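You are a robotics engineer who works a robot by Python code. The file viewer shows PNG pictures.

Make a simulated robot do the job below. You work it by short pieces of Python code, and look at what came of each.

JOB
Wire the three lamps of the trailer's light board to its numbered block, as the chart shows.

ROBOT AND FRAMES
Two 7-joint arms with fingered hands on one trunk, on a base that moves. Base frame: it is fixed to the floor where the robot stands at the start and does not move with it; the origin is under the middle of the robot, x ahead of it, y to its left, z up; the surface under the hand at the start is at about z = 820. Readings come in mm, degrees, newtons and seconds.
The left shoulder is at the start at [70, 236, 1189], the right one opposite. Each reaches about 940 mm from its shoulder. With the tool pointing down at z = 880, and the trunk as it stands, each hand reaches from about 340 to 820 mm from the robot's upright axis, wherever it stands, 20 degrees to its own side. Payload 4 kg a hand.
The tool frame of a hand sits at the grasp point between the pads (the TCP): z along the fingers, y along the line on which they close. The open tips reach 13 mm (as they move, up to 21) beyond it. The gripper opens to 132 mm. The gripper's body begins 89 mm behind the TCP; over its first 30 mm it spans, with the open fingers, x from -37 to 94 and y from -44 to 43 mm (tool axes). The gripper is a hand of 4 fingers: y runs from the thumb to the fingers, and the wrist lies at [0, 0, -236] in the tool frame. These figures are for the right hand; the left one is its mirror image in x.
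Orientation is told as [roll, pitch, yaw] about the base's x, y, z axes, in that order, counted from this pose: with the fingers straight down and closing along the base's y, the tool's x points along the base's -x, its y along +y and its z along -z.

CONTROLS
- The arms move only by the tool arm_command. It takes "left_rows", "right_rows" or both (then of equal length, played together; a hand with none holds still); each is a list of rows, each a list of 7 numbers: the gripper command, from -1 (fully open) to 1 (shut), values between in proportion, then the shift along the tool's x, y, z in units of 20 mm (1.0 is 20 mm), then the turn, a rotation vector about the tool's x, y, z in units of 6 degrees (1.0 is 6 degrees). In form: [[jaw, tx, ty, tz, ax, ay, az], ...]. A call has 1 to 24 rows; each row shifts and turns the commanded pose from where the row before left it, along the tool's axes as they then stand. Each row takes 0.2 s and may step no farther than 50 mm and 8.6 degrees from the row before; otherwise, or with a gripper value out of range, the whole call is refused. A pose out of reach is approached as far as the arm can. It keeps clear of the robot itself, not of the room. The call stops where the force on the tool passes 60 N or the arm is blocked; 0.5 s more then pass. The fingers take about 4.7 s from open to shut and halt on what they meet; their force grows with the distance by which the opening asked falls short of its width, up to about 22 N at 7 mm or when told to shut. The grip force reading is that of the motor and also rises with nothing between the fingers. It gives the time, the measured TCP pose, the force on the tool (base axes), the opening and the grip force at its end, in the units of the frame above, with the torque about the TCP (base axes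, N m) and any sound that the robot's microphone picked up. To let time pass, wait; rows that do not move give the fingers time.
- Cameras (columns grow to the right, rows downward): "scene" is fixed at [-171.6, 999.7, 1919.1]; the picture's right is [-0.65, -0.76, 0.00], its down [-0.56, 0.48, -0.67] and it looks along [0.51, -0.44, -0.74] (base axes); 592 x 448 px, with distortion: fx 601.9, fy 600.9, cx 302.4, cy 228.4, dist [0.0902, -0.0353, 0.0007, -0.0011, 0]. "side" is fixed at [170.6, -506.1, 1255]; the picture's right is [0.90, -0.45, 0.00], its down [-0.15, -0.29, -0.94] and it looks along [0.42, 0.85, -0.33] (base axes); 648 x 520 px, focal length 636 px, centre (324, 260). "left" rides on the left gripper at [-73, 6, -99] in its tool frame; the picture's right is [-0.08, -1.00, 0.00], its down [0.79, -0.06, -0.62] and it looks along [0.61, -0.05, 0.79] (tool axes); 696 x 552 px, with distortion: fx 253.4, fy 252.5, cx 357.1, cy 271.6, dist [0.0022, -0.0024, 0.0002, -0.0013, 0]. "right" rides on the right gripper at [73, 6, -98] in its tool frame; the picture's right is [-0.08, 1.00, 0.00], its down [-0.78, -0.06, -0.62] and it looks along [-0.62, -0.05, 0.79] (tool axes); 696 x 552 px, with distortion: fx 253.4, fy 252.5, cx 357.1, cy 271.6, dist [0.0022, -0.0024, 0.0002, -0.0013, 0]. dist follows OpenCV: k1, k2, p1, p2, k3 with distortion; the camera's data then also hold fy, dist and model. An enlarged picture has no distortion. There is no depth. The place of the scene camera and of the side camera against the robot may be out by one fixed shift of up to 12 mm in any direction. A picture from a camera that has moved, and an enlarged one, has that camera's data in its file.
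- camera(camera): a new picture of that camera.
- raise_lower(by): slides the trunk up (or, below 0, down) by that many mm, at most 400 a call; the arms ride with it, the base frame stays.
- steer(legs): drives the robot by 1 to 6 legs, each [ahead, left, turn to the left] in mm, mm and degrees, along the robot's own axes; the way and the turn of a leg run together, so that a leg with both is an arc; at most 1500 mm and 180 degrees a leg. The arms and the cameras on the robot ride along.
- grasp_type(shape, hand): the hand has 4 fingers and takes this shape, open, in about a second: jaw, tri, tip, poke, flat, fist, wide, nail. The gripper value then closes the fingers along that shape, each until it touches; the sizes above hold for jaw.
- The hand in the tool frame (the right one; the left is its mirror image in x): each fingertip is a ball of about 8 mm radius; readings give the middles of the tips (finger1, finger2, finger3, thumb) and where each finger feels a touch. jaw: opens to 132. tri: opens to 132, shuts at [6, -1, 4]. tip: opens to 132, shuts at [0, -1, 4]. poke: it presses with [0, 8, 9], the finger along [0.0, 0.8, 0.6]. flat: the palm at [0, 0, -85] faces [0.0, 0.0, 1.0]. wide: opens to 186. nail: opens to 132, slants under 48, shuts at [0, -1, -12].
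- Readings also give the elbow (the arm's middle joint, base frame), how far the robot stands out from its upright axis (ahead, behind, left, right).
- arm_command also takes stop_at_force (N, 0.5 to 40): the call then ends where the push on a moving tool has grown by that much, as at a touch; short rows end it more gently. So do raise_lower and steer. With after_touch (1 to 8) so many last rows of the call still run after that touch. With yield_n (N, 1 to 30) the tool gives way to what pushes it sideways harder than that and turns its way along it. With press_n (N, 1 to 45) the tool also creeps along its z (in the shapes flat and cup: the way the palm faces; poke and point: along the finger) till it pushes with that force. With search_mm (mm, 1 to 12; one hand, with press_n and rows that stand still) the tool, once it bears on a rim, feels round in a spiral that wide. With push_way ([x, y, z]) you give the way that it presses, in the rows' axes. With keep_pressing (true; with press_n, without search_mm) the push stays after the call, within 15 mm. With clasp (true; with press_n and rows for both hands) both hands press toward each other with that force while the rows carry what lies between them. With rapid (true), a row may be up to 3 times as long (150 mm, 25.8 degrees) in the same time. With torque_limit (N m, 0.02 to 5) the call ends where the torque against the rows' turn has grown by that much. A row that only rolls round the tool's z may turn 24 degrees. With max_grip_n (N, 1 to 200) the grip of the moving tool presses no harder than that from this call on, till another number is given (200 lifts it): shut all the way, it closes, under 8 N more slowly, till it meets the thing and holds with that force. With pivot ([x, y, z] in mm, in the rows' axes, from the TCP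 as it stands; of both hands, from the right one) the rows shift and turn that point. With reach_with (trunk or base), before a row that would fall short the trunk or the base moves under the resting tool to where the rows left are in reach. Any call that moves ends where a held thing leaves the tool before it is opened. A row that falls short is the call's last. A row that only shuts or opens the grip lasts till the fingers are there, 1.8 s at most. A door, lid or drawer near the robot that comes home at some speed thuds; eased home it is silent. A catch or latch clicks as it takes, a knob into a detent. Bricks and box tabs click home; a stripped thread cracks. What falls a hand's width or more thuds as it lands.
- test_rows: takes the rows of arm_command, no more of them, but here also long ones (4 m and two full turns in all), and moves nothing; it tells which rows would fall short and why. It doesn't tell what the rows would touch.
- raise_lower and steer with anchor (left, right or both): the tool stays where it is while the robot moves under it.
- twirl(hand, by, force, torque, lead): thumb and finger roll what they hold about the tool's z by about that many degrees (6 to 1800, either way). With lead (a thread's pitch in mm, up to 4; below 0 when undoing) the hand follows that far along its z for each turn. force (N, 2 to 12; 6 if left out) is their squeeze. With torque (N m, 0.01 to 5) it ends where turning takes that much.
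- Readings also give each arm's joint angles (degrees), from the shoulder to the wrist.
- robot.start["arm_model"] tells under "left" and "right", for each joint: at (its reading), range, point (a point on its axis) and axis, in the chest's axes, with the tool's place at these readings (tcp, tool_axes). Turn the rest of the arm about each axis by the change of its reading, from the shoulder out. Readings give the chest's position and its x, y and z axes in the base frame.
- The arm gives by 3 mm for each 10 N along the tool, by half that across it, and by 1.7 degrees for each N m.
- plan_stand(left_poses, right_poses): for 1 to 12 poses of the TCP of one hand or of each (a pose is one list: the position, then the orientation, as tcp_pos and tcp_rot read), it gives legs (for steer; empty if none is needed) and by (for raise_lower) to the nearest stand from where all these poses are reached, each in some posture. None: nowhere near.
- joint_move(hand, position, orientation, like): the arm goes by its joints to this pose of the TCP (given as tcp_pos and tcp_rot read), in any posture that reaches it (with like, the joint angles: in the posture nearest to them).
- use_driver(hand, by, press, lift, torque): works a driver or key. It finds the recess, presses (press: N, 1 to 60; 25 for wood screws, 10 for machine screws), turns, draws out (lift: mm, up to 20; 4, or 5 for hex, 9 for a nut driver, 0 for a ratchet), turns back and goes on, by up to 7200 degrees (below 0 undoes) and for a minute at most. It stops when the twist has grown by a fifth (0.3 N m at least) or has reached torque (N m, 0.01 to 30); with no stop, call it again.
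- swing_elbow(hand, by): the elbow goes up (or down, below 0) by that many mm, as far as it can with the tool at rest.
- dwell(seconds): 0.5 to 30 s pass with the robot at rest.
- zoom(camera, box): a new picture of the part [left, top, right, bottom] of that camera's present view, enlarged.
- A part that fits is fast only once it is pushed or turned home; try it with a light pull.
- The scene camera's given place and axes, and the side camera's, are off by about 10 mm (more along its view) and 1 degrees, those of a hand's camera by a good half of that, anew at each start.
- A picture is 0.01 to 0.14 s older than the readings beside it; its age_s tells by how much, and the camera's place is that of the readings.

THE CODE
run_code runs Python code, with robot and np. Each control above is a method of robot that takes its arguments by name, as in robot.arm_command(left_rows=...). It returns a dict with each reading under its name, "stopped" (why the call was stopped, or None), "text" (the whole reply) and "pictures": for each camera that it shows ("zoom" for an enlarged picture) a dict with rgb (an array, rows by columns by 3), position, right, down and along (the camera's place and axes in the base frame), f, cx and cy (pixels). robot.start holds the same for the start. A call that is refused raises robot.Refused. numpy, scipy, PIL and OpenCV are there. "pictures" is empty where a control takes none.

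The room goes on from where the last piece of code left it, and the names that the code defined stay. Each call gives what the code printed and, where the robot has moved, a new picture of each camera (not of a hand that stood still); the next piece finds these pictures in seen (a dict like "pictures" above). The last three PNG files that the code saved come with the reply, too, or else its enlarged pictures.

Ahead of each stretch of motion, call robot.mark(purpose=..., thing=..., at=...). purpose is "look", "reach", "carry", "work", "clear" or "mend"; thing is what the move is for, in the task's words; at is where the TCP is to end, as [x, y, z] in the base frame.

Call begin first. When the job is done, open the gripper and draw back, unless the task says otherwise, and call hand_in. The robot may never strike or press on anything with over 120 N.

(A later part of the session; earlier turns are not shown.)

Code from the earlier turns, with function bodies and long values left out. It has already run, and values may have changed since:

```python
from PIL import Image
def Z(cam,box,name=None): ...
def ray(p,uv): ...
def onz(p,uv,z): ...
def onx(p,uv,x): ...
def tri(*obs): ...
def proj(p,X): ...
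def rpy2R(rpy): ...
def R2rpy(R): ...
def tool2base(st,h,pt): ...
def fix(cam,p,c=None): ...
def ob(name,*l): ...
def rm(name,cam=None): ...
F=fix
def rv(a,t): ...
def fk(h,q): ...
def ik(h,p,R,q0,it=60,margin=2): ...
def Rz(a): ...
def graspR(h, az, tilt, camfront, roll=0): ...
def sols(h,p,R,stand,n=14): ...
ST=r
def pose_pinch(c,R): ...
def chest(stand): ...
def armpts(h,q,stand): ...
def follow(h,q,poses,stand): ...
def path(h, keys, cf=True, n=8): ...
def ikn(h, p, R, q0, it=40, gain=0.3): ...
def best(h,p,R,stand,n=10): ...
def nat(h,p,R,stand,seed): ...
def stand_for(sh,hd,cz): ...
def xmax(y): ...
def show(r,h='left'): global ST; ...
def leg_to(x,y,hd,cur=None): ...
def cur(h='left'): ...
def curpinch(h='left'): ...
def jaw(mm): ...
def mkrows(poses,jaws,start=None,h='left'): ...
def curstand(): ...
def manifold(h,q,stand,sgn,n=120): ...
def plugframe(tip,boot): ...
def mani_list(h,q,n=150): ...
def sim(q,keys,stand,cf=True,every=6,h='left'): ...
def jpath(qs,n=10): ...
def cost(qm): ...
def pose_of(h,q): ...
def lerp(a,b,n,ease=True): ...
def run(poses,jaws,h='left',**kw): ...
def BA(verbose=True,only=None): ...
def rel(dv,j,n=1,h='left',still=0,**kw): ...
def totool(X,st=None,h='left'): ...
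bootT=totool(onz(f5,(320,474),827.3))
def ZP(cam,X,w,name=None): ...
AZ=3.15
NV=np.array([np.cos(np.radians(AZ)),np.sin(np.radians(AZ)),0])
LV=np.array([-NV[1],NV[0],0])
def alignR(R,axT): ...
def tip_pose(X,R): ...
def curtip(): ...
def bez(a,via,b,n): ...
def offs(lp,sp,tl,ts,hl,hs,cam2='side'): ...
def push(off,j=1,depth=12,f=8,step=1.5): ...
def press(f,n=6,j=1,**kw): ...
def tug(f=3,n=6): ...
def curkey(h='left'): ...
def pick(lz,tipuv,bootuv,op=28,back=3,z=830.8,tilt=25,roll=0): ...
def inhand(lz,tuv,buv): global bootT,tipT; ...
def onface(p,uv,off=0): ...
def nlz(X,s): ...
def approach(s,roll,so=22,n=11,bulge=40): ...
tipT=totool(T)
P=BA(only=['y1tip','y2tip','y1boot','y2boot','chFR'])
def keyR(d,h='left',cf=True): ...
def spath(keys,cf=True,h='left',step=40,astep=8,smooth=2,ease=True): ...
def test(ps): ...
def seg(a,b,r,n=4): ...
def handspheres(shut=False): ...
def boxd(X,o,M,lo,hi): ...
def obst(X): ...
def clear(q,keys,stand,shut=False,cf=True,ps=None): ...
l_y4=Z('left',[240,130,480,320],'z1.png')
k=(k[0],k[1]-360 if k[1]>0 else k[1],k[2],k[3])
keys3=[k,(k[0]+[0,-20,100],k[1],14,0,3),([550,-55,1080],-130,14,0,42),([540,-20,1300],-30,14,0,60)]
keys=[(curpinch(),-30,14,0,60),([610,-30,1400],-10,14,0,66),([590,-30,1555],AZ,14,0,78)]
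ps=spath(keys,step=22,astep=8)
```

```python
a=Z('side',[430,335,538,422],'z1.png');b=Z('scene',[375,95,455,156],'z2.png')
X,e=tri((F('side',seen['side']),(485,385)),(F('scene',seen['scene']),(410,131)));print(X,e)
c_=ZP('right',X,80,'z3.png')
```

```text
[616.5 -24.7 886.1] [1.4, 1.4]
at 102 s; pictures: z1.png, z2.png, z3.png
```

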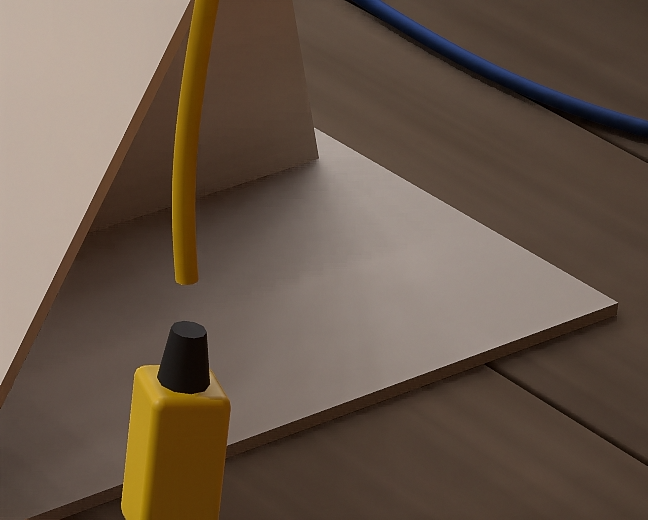

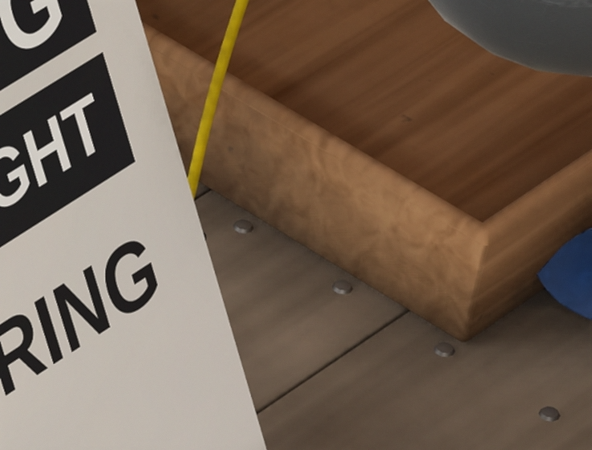

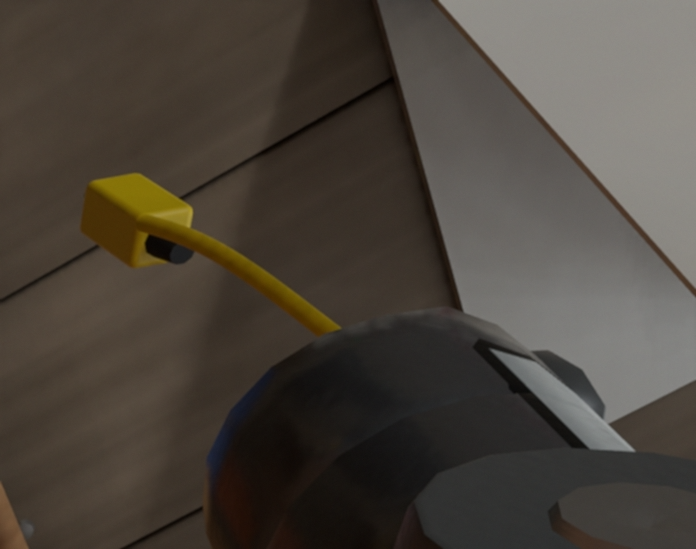

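```python
robot.mark(purpose='carry',thing='yellow lead to socket 1',at=[620,640,1500])
keys=[(curpinch(),AZ,14,0,78),([565,-40,1497],AZ,14,0,76)]
ps=spath(keys,step=12)
if test(ps): r=run(ps,1)
pa=robot.camera(camera='side')['pictures']['side'];Image.fromarray(pa['rgb']).save('z1.png')
a=Z('side',[380,350,540,478],'z2.png')
```

```text
every row is in reach
t 105.1 stopped None
 pinch [ 565.9  -40.9 1496.5] rot [-89.5, -86.9, 89.9] F [0.3, 0.5, -1.0] T [0.0, 0.03, 0.03] open 9.9 grip 10.1
 q [56.9, 62.6, -41.1, 135.7, 10.9, -94.5, 148.5] elbow [313.2, 280.9, 1339.2] base [-135.0, -90.3, -26.7] chest [-132.1, -90.0, 1418.9]
 tips [[-23.0, 76.9, 3.9], [-0.1, 13.0, 5.7], [22.8, 78.1, 3.7], [-0.8, -13.7, 2.9]]
  left_touch [None, [0.9, 7.1, 4.7], None, [-0.4, -6.9, 3.7]]
  left joints allow a turn about the tool's z of [340.0, -20.0]
at 105 s; pictures: scene, left, side, z1.png, z2.png
```

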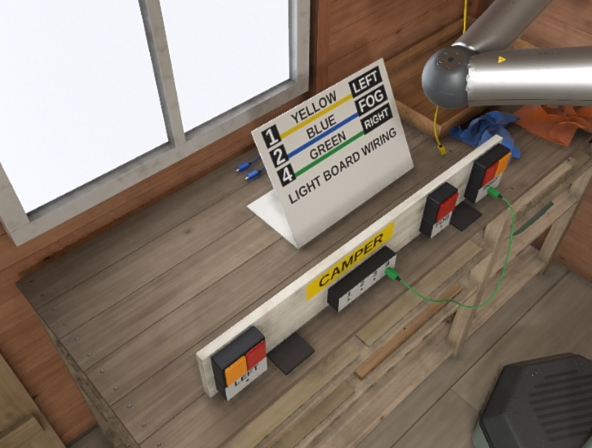

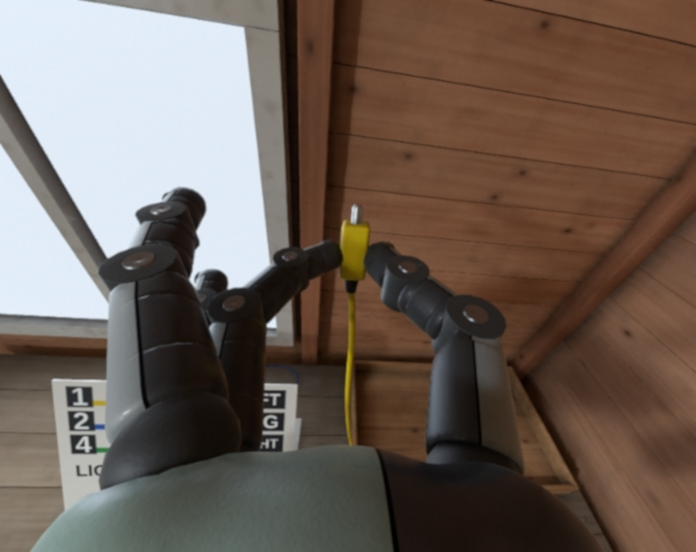

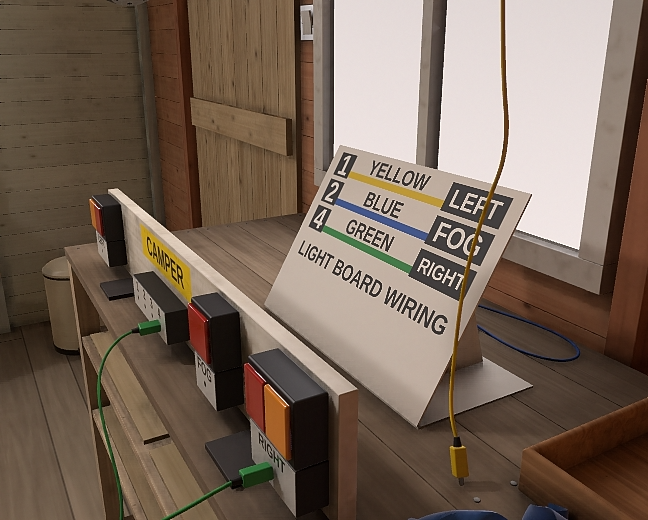

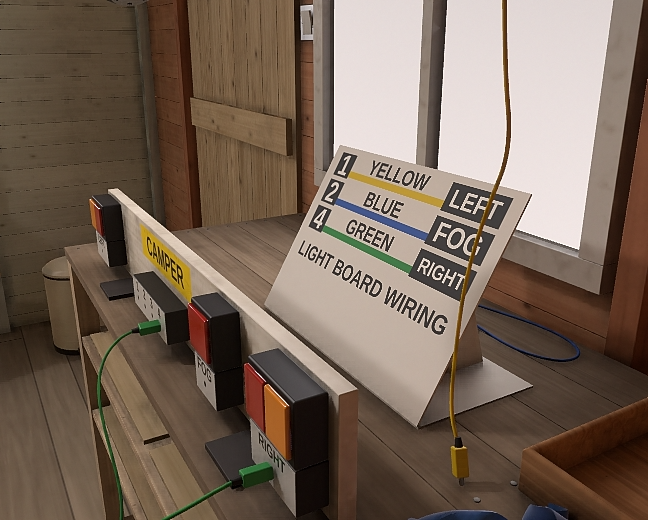

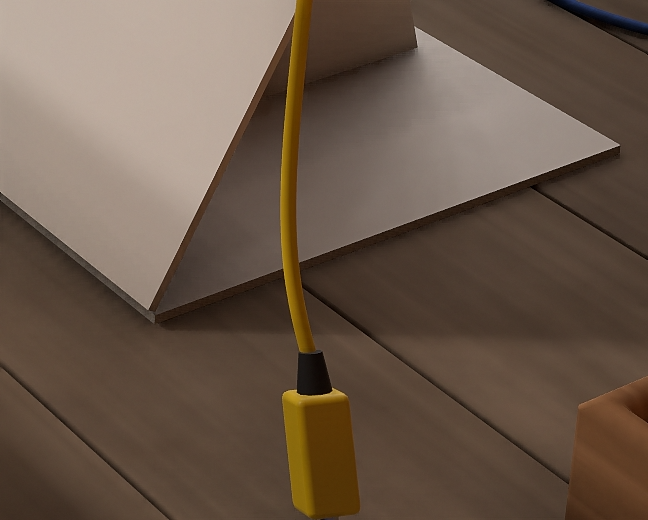

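```python
hd=ST['robot x, y, heading'][2]
r=show(robot.steer(legs=[leg_to(-232,-30,hd),leg_to(-250,380,hd,cur=(-232,-30,hd))]))
```

```text
t 109.0 stopped None
 pinch [ 457.4  427.9 1496.2] rot [-88.7, -87.1, 89.1] F [0.4, -0.5, -0.4] T [0.03, -0.01, 0.05] open 9.9 grip 10.0
 q [57.2, 62.4, -41.4, 135.7, 10.6, -94.6, 148.9] elbow [204.5, 754.6, 1342.4] base [-243.2, 383.7, -27.0] chest [-239.4, 380.0, 1418.2]
 tips [[-23.0, 76.9, 3.9], [-0.1, 13.0, 5.7], [22.8, 78.1, 3.7], [-0.8, -13.7, 2.9]]
  left_touch [None, [-0.1, 7.2, 4.4], None, [1.0, -7.0, 3.9]]
at 109 s; pictures: scene, right, left, side
```

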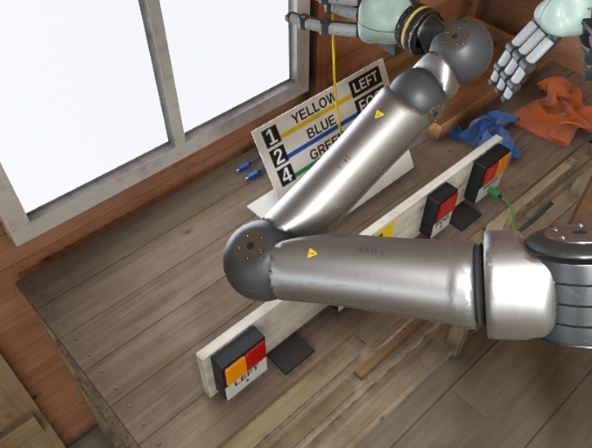

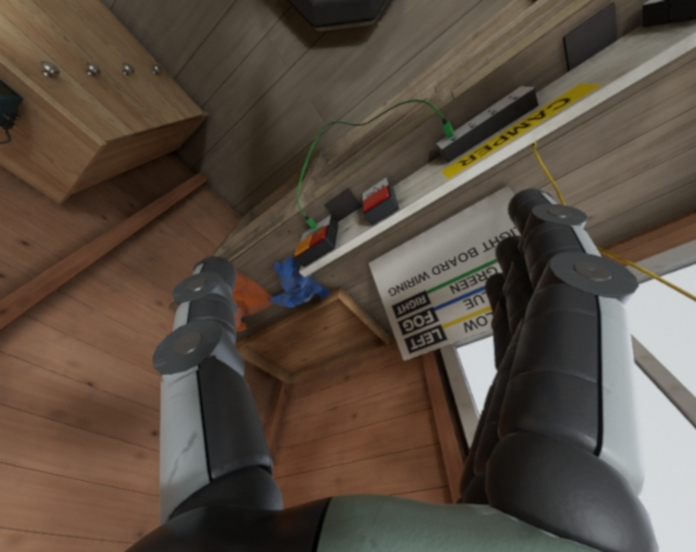

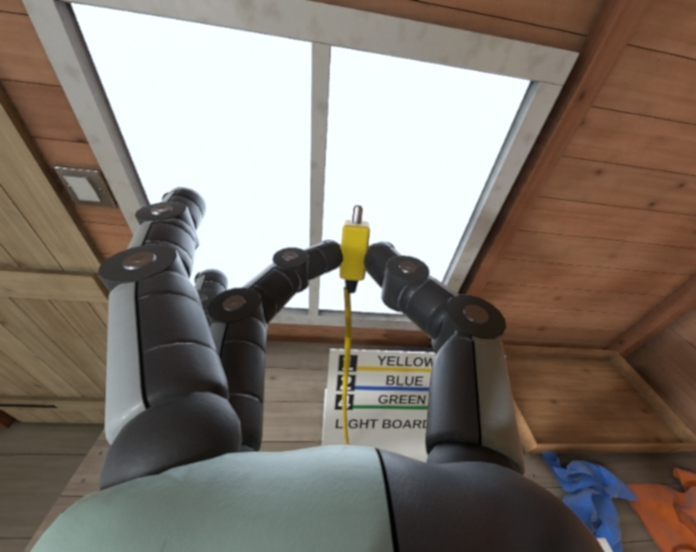

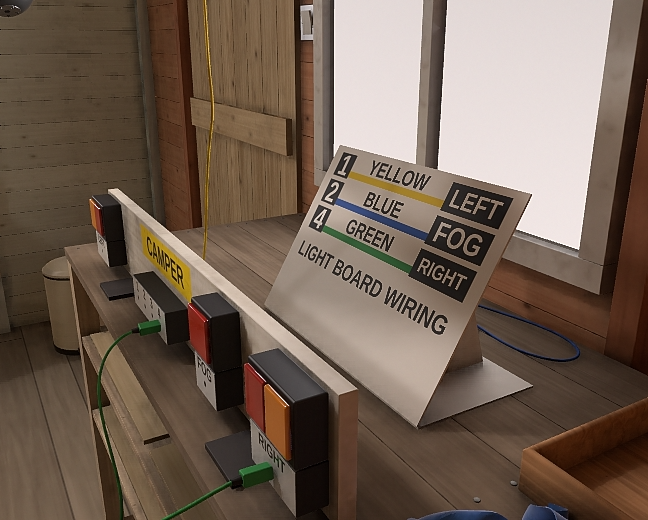

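```python
keys=[(curpinch(),AZ,14,0,76),([475,600,1497],AZ,14,0,76),([665,640,1497],AZ,14,0,74)]
q=sim(ST['left_joint angles'],keys,curstand(),every=3)
keysB=[([665,640,1497],AZ,14,0,74),([540,600,1340],AZ,14,0,55),([300,490,1090],AZ,14,0,12),([270,460,900],AZ,14,0,0)]
sim(q,keysB,curstand(),every=3)
ps=spath(keys,step=22)
if test(ps+spath(keysB)): r=run(ps,1)
```

```text
[ 463.  524. 1497.] [ 28.  55. -11. 137.  45. -85. 101.] 0.1 el [ 166.  753. 1254.]
      [ 531.  608. 1497.] [ 53.  -6.  36. 125.  31. -75.  31.] 0.0 el [ 180.  410. 1232.]
      [ 642.  636. 1497.] [ 70.  -7.  53. 102.  15. -63.  29.] 0.0 el [ 216.  395. 1316.]
      [ 660.  640. 1497.] [ 71.  -5.  54.  98.  13. -61.  29.] 0.0 el [ 223.  402. 1325.]
      [ 600.  621. 1422.] [ 56.  -5.  42. 111.  33. -71.  26.] 0.1 el [ 191.  414. 1244.]
      [ 525.  593. 1334.] [ 29.  20.  12. 122.  67. -88.  39.] 0.2 el [ 147.  591. 1150.]
      [ 448.  560. 1251.] [  11.   45.   -5.  132.   68. -102.   74.] 0.0 el [ 106.  740. 1181.]
      [ 372.  524. 1168.] [   4.   51.  -16.  138.   62. -109.   94.] 0.0 el [  88.  773. 1195.]
      [ 307.  492. 1074.] [   0.   47.  -25.  136.   60. -110.  102.] 0.0 el [  63.  763. 1171.]
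      [278. 470. 962.] [  -4.   33.  -27.  124.   65. -102.   92.] 0.1 el [  12.  715. 1119.]
      [269. 460. 904.] [ -6.  21. -22. 114.  68. -96.  79.] 0.0 el [ -27.  665. 1090.]
every row is in reach
t 114.5 stopped None
 pinch [ 661.3  647.3 1496.3] rot [-58.3, -86.1, 59.2] F [0.5, 0.5, -0.3] T [-0.03, -0.03, -0.03] open 10.5 grip 9.7
 q [69.4, -4.0, 52.8, 99.0, 11.3, -62.4, 33.7] elbow [219.7, 412.0, 1316.1] base [-243.2, 383.9, -26.9] chest [-240.1, 382.6, 1417.4]
 tips [[-23.0, 76.9, 3.9], [-0.1, 13.0, 5.7], [23.3, 77.3, 4.0], [-0.8, -13.7, 2.9]]
  left_touch [None, [-0.2, 7.1, 3.7], None, [0.3, -6.3, 2.6]]
  left joints allow a turn about the tool's z of [350.0, -260.0]
at 115 s; pictures: scene, left, side
```

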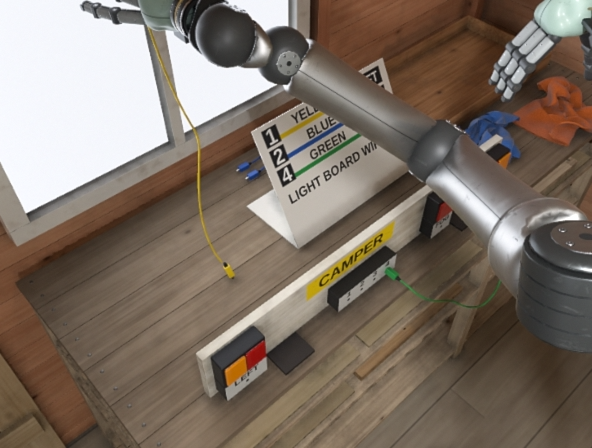

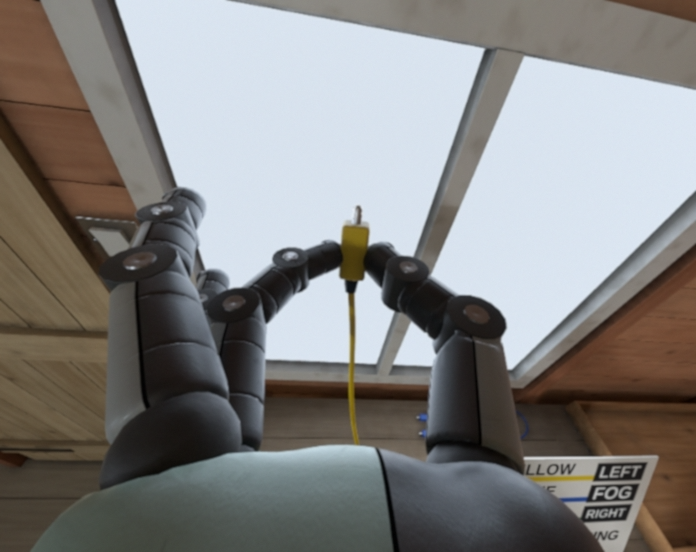

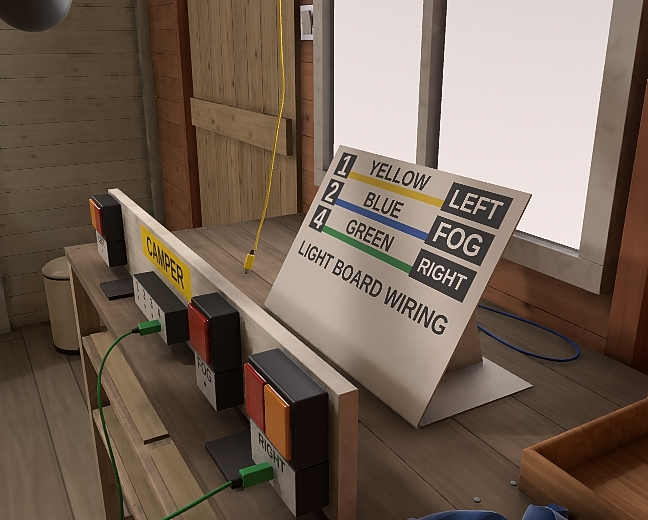

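```python
print(tri((F('side',seen['side']),(246,273)),(F('scene',seen['scene']),(233,279))))
robot.mark(purpose='carry',thing='yellow plug to socket 1',at=[280,460,872])
keysB=[(curpinch(),AZ,14,0,74),([480,600,1490],AZ,14,0,70),([380,550,1260],AZ,14,0,45),([270,475,1040],AZ,14,0,8)]
sim(ST['left_joint angles'],keysB,curstand(),every=3)
ps=spath(keysB,step=32);print(len(ps))
if test(ps): r=run(ps,1)
l_y5=Z('left',[240,130,480,320],'z1.png');sd_y5=ZP('side',curpinch(),80,'z2.png');print(proj(F('side',sd_y5),curtip()),proj(F('side',sd_y5),tool2base(ST,'left',bootT)))
```

```text
(array([555.9, 604.7, 821.7]), [0.9, 0.9])
      [ 561.  623. 1493.] [ 55.  -1.  35. 118.  32. -76.  34.] 0.0 el [ 199.  436. 1239.]
      [ 463.  592. 1440.] [ 25.  32.  11. 137.  51. -93.  65.] 0.1 el [ 148.  661. 1168.]
      [ 409.  567. 1337.] [  23.   82.  -34.  142.   82. -102.   81.] 41.2 el [ 125.  842. 1368.]
      [ 360.  538. 1232.] [  26.   74.  -46.  142.   82. -107.  101.] 62.7 el [ 138.  820. 1322.]
      [ 310.  505. 1129.] [  40.   70.  -76.  142.   82. -109.  108.] 12.7 el [ 160.  795. 1309.]
      [ 268.  475. 1044.] [  21.   58.  -61.  136.   82. -113.  106.] 0.0 el [ 133.  770. 1230.]
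23
left hand would fall short: row 11, 12, 13, 14, 15 (row 11: joint 4, 5 at its end (1 is at the shoulder); short by 8.0 mm and 1.0 degrees; another posture of the arm reaches the last pose; with reach_with the robot looks for a place from which the rows are in reach)
[ 363.313 -989.478] [ 314.932 -743.997]
at 116 s; pictures: scene, side, z1.png, z2.png
```

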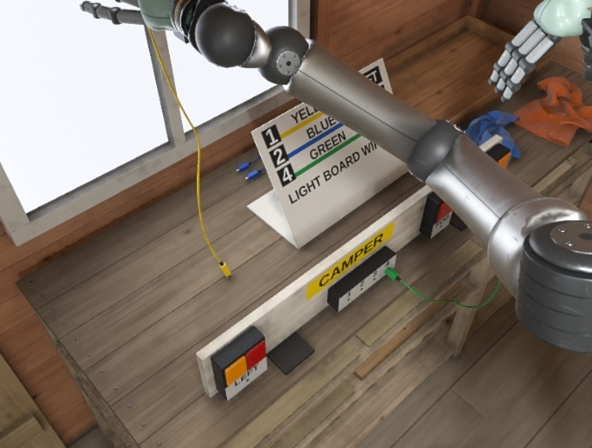

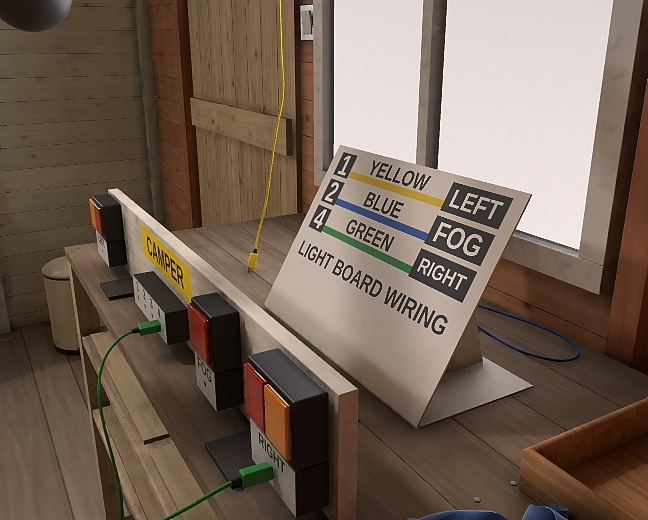

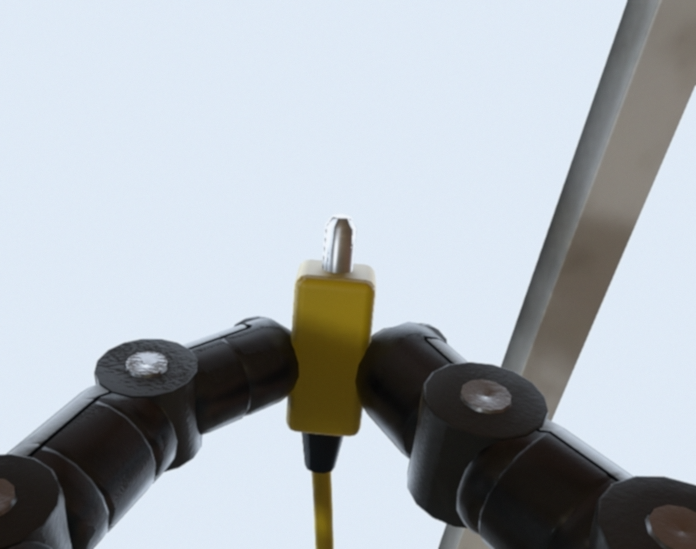

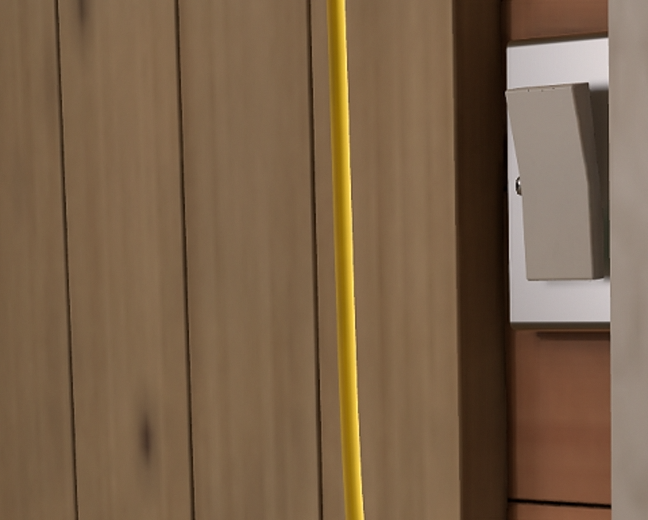

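```python
r=show(robot.steer(legs=[leg_to(-385,330,ST['robot x, y, heading'][2])]))
keysB=[(curpinch(),AZ,14,0,74),([400,550,1330],AZ,14,0,50),([265,475,1040],AZ,14,0,8)]
sim(ST['left_joint angles'],keysB,curstand(),every=3)
ps=spath(keysB,step=30);print(len(ps))
if test(ps): r=run(ps,1)
l_y5=Z('left',[240,130,480,320],'z1.png');sd_y5=ZP('side',curpinch(),80,'z2.png');print(proj(F('side',sd_y5),curtip()),proj(F('side',sd_y5),tool2base(ST,'left',bootT)))
```

```text
t 117.7 stopped None
 pinch [ 516.3  589.1 1496.5] rot [-59.0, -86.2, 59.8] F [-0.2, -0.5, -0.8] T [-0.03, 0.02, 0.01] open 10.5 grip 9.6
 q [69.4, -3.9, 52.8, 98.8, 11.3, -62.3, 33.7] elbow [78.5, 357.9, 1313.5] base [-391.5, 328.3, -27.1] chest [-385.1, 326.9, 1418.9]
 tips [[-23.0, 76.9, 3.9], [-0.1, 13.0, 5.7], [23.3, 77.3, 4.0], [-0.8, -13.7, 2.9]]
  left_touch [None, [-0.6, 7.4, 4.6], None, [-0.3, -7.4, 2.5]]
      [ 458.  571. 1421.] [ 54.  -0.  39. 109.  32. -73.  32.] 0.1 el [  50.  385. 1235.]
      [ 399.  548. 1327.] [ 31.  18.  17. 117.  55. -89.  44.] 0.0 el [   7.  516. 1156.]
      [ 348.  523. 1228.] [ 17.  29.   6. 120.  59. -99.  61.] 0.0 el [ -36.  603. 1142.]
      [ 302.  497. 1128.] [  10.   31.   -0.  118.   59. -105.   69.] 0.0 el [ -65.  623. 1131.]
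      [ 263.  475. 1044.] [   7.   27.   -4.  113.   59. -108.   71.] 0.0 el [ -85.  612. 1117.]
19
every row is in reach
t 122.4 stopped None
 pinch [ 266.   478.1 1038.2] rot [-0.2, -22.0, 3.2] F [-0.4, -0.1, -0.8] T [0.0, 0.01, 0.0] open 10.2 grip 9.6
 q [6.5, 26.3, -2.9, 114.4, 54.4, -107.6, 74.1] elbow [-91.8, 611.6, 1110.1] base [-391.3, 328.4, -27.0] chest [-384.6, 330.5, 1419.1]
 tips [[-23.0, 76.9, 3.9], [-0.1, 13.0, 5.7], [23.3, 77.3, 4.0], [-0.8, -13.7, 2.9]]
  left_touch [None, [-0.3, 6.9, 4.8], None, [0.7, -7.1, 3.0]]
  left joints allow a turn about the tool's z of [300.0, -110.0]
[463.725 250.313] [186.257 319.508]
at 122 s; pictures: scene, right, left, side, z1.png, z2.png
```

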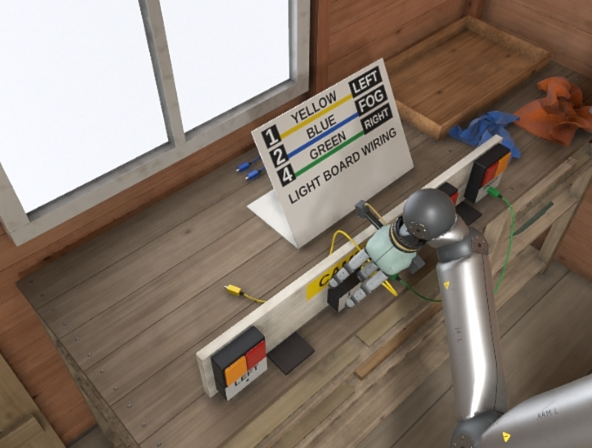

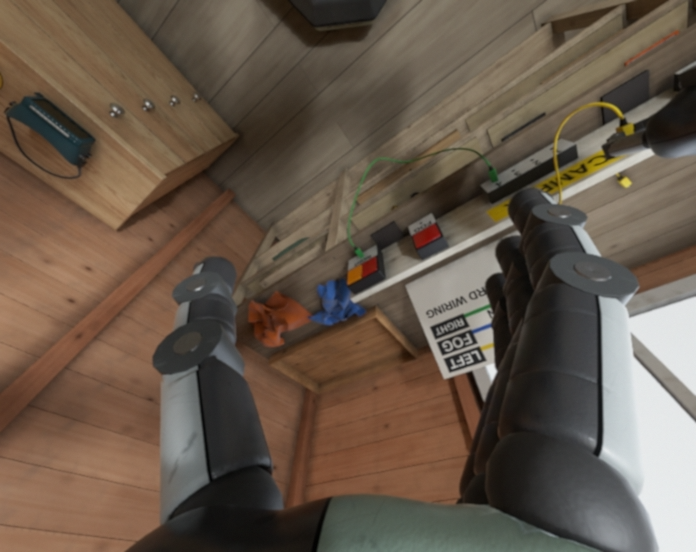

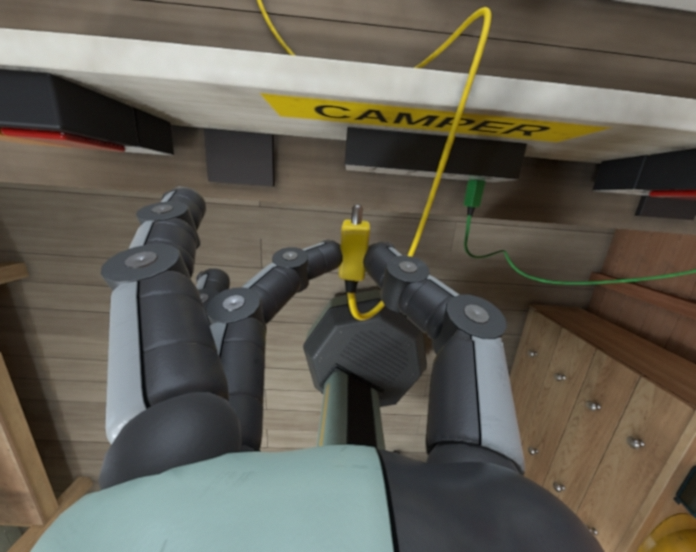

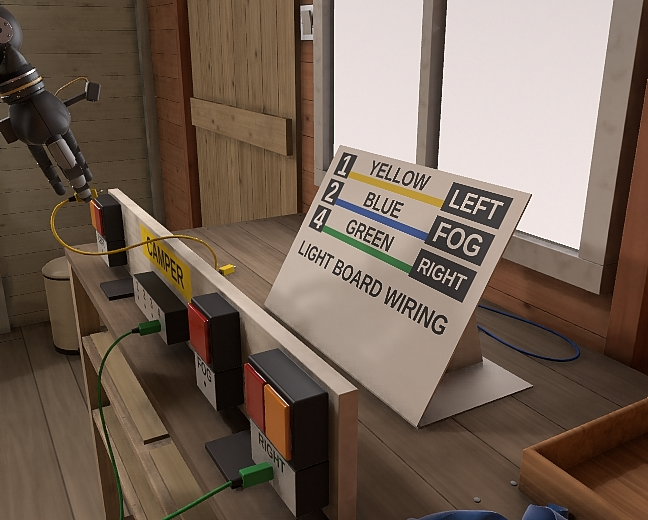

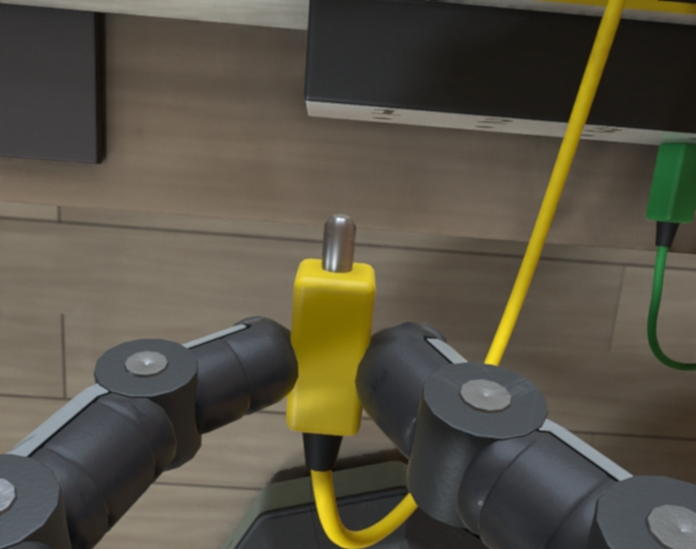

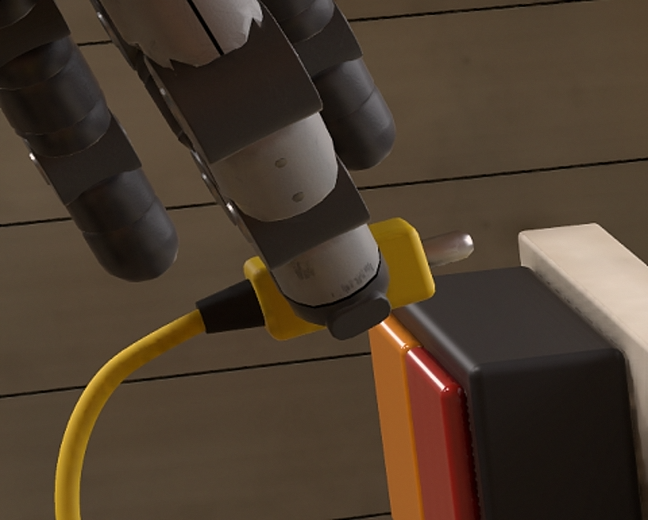

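```python
tipT=tipT+cur()[1].T@[0,0,0.6]
approach('s1',0,so=34,n=11,bulge=30)
l_i1=Z('left',[270,100,450,243],'z1.png');sd_i1=ZP('side',P['s1']-30*NV,90,'z2.png');sc_i1=ZP('scene',P['s1']-20*NV,70,'z3.png')
```

```text
[ 12.   2.  14.  87.  50. -84.  57.] 0.08898471686208716
every row is in reach
t 125.0 stopped None
 pinch [268.3 459.7 868.3] rot [-0.2, -13.2, 3.5] F [1.0, -0.9, -1.1] T [0.04, -0.01, -0.03] open 10.2 grip 10.0
 q [10.6, 1.9, 12.8, 88.4, 49.2, -84.4, 58.0] elbow [-126.8, 480.8, 1085.8] base [-391.3, 328.4, -27.0] chest [-384.3, 330.0, 1419.1]
 tips [[-23.0, 76.9, 3.9], [-0.1, 13.0, 5.7], [23.3, 77.3, 4.0], [-0.8, -13.7, 2.9]]
  left_touch [None, [0.1, 6.9, 5.6], None, [-0.1, -7.0, 3.1]]
  left joints allow a turn about the tool's z of [360.0, -110.0]
tip rel [-33.4  -1.   -0.3]
at 125 s; pictures: scene, left, side, z1.png, z2.png, z3.png
```

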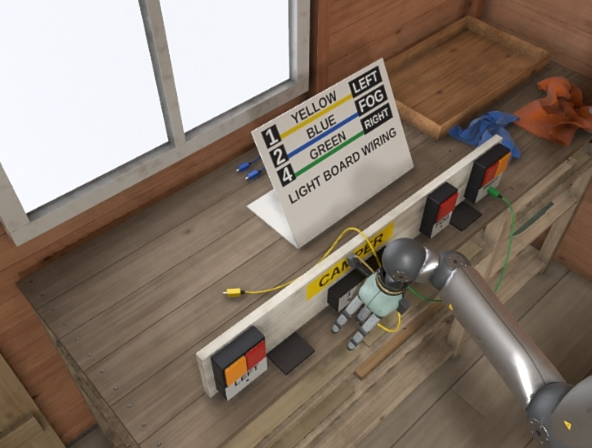

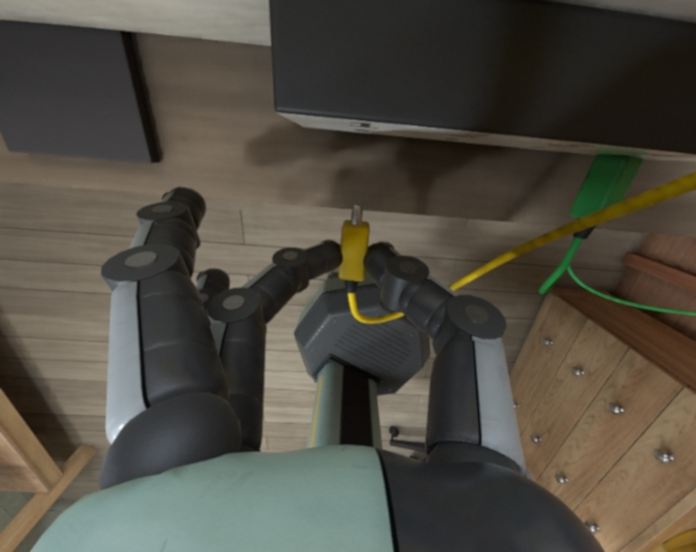

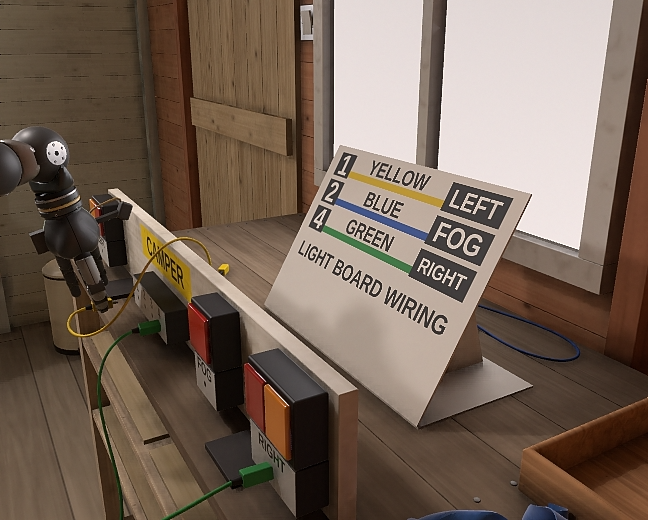

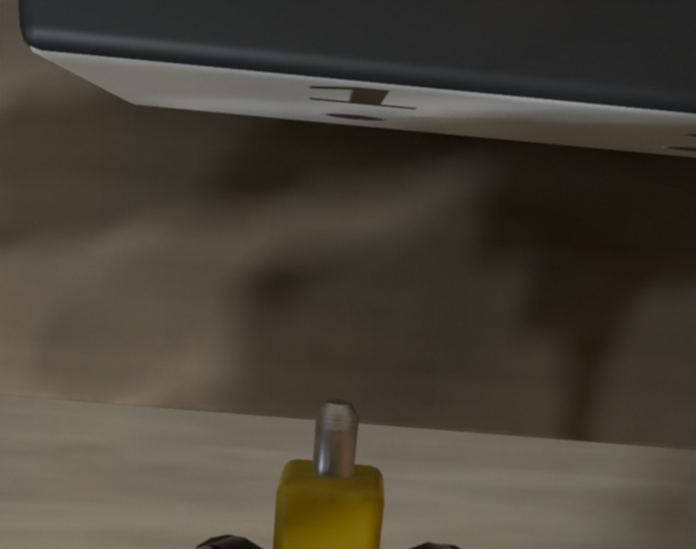

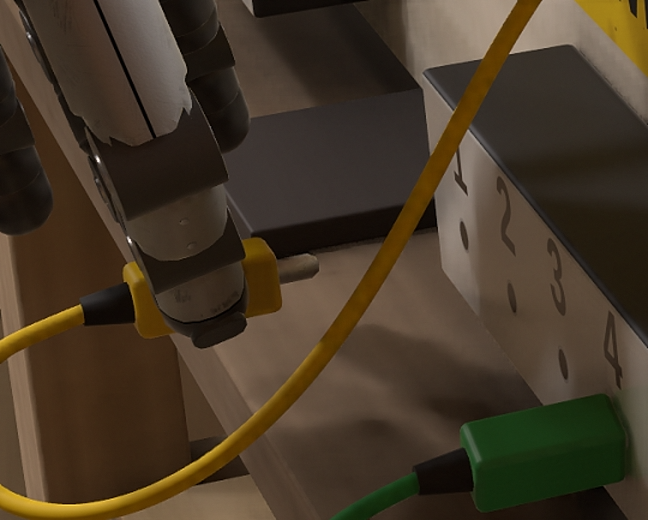

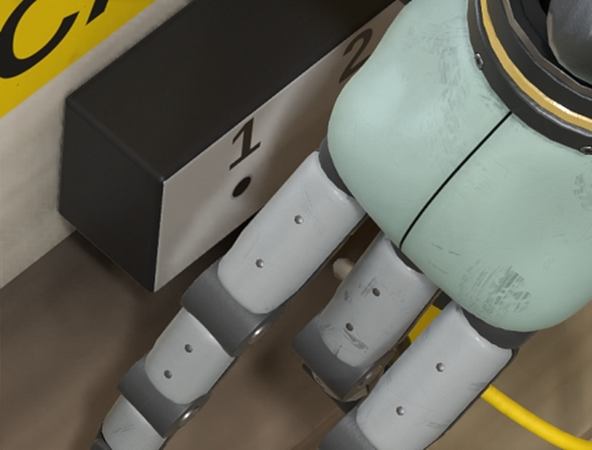

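```python
T,H=offs(l_i1,sd_i1,(338.5,404),(317.5,264),(355,116.5),(464.5,236))
B,e=tri((F('left',seen['left']),(350,292)),(F('side',sd_i1),(83,315)));v=T-B;print('axis',np.degrees(np.arctan2(v[1],v[0])),np.degrees(np.arcsin(v[2]/np.linalg.norm(v))),np.linalg.norm(v))
tipT=totool(T)
print('cam',F('left',seen['left'])['position'])
r=rel(H-T-3*NV,1,5)
print('off',nlz(curtip()-H+P['s1'],'s1'))
a=ZP('side',P['s1']+[10,0,100],120,'z1.png');sd_i2=ZP('side',P['s1']-15*NV,60,'z2.png');sc_i2=ZP('scene',P['s1']-10*NV,50,'z3.png')
print(proj(F('side',sd_i2),curtip()),proj(F('side',sd_i2),H))
```

```text
tip [294.5 461.7 865.5] [0.5, 0.5] hole [326.8 464.3 865.2] [0.8, 0.8] offset n,l,z [32.39  0.82 -0.3 ] tipT [-24.974  -0.123  13.254]
axis 2.994634865806697 1.496295552752766 49.78493748112976
cam [317.936 467.052 992.676]
t 126.6 stopped None
 pinch [296.3 459.1 869. ] rot [-0.2, -13.2, 3.5] F [0.3, -0.4, -0.7] T [0.02, -0.02, 0.03] open 10.2 grip 10.0
 q [15.5, 1.9, 15.4, 82.6, 46.8, -82.6, 57.7] elbow [-101.7, 470.4, 1092.2] base [-391.3, 328.4, -27.0] chest [-383.6, 328.3, 1419.0]
 tips [[-23.0, 76.9, 3.9], [-0.1, 13.0, 5.7], [23.3, 77.3, 4.0], [-0.8, -13.7, 2.9]]
  left_touch [None, [-0.4, 7.1, 4.7], None, [-0.5, -6.5, 3.0]]
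  left joints allow a turn about the tool's z of [360.0, -170.0]
off [-4.5 -3.   1. ]
[417.154 250.961] [443.135 244.73 ]
at 127 s; pictures: scene, left, side, z1.png, z2.png, z3.png
```

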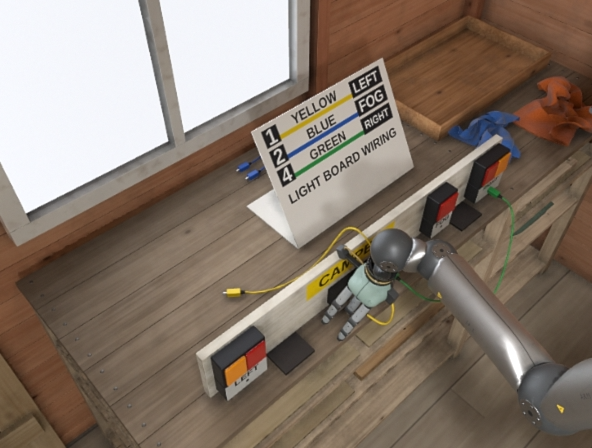

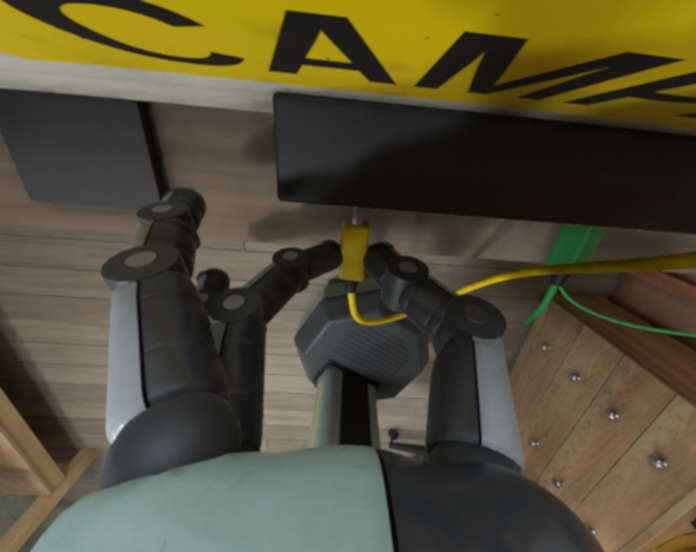

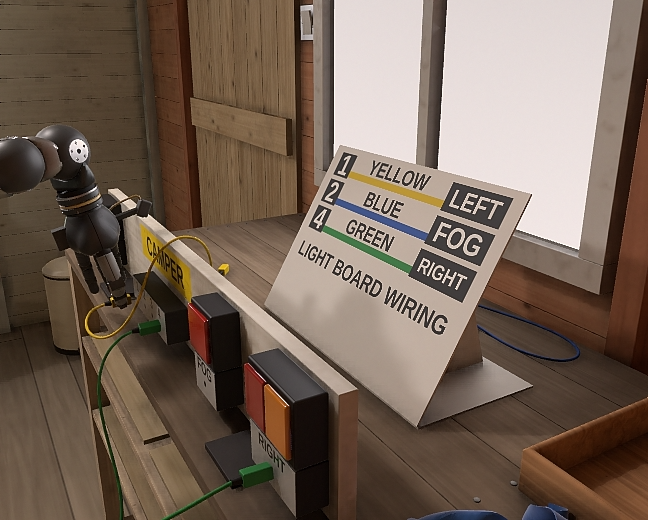

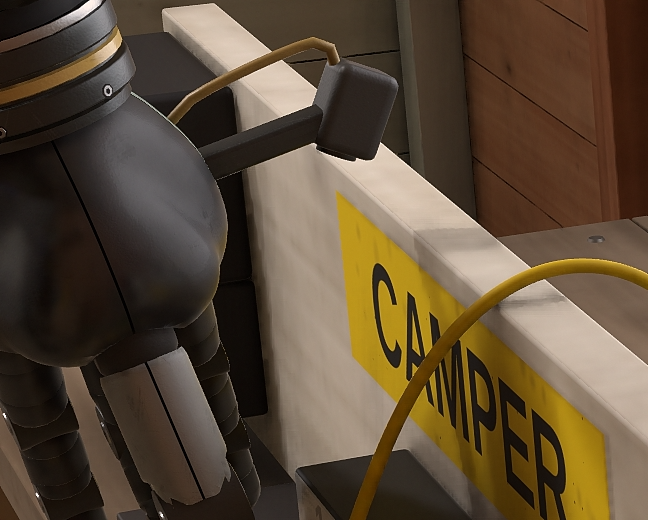

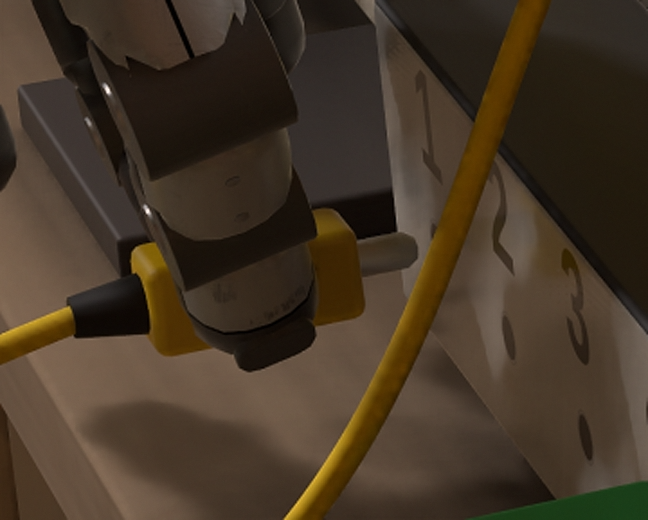

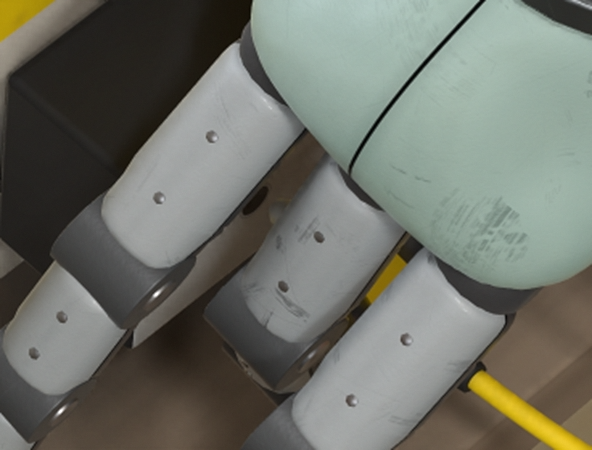

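```python
rr=robot.camera(camera='left');print(rr.keys())
print(rr['pictures']['left']['position'],seen['left']['position'])
l_i2=Z('left',[260,150,440,293],'z1.png')
print('scene pred tip',proj(F('scene',sc_i2),curtip()),'hole',proj(F('scene',sc_i2),H))
c1=onz(F('left',l_i1),(30,48),P['s1'][2]+30);print('corner rel hole (first view)',nlz(c1-onz(F('left',l_i1),(355,116.5),P['s1'][2])+P['s1'],'s1'))
T2,e=tri((F('scene',sc_i2),(275,207)),(F('side',sd_i2),(415,248)));H2,e2=tri((F('scene',sc_i1),(241.5,187)),(F('side',sd_i1),(464.5,236)));print(nlz(T2-H2+P['s1'],'s1'),e,e2)
im=sc_i2['rgb'][150:270,200:350].astype(float);Image.fromarray(np.clip(im*2,0,255).astype('uint8')).resize((750,600),Image.LANCZOS).save('z2.png')
```

```text
dict_keys(['stopped', 'text', 'taken', 'pictures'])
[343.8 471.2 987.4] [343.8 471.2 987.4]
scene pred tip [277.273 203.947] hole [247.467 201.21 ]
corner rel hole (first view) [ 0.6 28.8 30. ]
[-3.7 -1.3  0.8] [0.1, 0.1] [0.0, 0.0]
at 127 s; pictures: z1.png, z2.png
```

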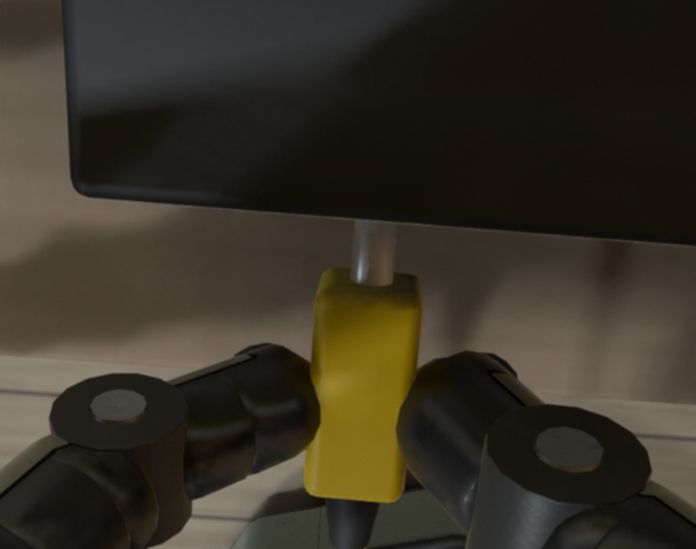

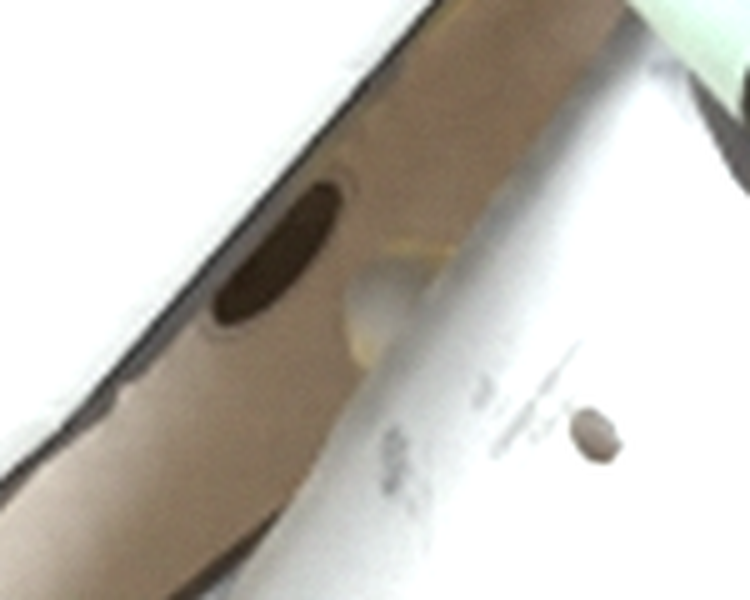

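```python
zt=P['s1'][2]+30
e1=onz(F('left',l_i1),(19.5,15),zt);e2=onz(F('left',l_i2),(70,160),zt);h1=onz(F('left',l_i1),(355,116.5),H[2])
pin=onz(F('left',l_i2),(375,235),H[2]+0.8)
print('edge-hole',(e1-h1)@LV,'edge-pin',(e2-pin)@LV)
```

```text
edge-hole 29.575167697511127 edge-pin 31.075530679011983
at 127 s; pictures: none, as the robot has not moved
```

```python
robot.mark(purpose='work',thing='yellow plug into socket 1',at=(cur()[0]+14*NV).tolist())
r=push(4.0*NV+1.4*LV+[0,0,-0.7],depth=7,f=8)
dep=(curtip()-H)@NV;print('depth',dep)
if dep>3.5: r=press(16,7);print('depth',(curtip()-H)@NV)
sd_i3=ZP('side',P['s1']-15*NV,60,'z2.png')
```

```text
t 128.7 stopped stopped in row 7 (left hand): the force on the tool changed by as much as was asked; the commanded pose now lies on the row's line, as far along as the tool got
 pinch [304.4 462.1 866.8] rot [-0.3, -12.9, 3.4] F [-2.0, -0.7, -1.0] T [-0.01, -0.01, -0.04] open 11.3 grip 21.7
 q [17.2, 2.0, 16.7, 80.2, 45.7, -82.0, 57.4] elbow [-92.4, 464.2, 1093.7] base [-391.2, 328.4, -27.0] chest [-384.0, 328.4, 1419.0]
 tips [[-23.0, 76.9, 3.9], [0.0, 12.1, 3.6], [23.3, 77.3, 4.0], [0.1, -13.1, 3.1]]
  left_touch [None, [-0.7, 8.1, 3.7], None, [-0.7, -6.0, 3.2]]
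  left joints allow a turn about the tool's z of [360.0, -220.0]
  stopped in row 7 (left hand) the force on the tool changed by as much as was asked; the commanded pose now lies on the row's line, as far along as the tool got
depth 3.8450286509039846
t 130.4 stopped None
 pinch [311.6 461.6 867.6] rot [-0.4, -12.5, 3.5] F [-14.0, -0.7, 0.7] T [0.0, 0.07, 0.05] open 11.3 grip 22.1
 q [18.8, 2.2, 17.4, 78.0, 45.1, -81.7, 57.6] elbow [-85.3, 462.9, 1100.0] base [-391.3, 328.4, -27.0] chest [-387.5, 329.0, 1419.1]
 tips [[-23.0, 76.9, 3.9], [0.0, 12.1, 3.6], [23.3, 77.3, 4.0], [0.1, -13.1, 3.1]]
  left_mean force [-10.0, -0.34, 1.02]
  left_touch [None, [-0.2, 7.8, 4.4], None, [0.0, -6.0, 3.2]]
  right_mean force [-0.18, -0.03, 0.08]
  left joints allow a turn about the tool's z of [360.0, -220.0]
  heard snap
['clock: 130.4', "left joints allow a turn about the tool's z of: [360.0, -220.0]", 'heard: snap']
depth 10.954899800766874
at 130 s; pictures: scene, left, side, z2.png
```

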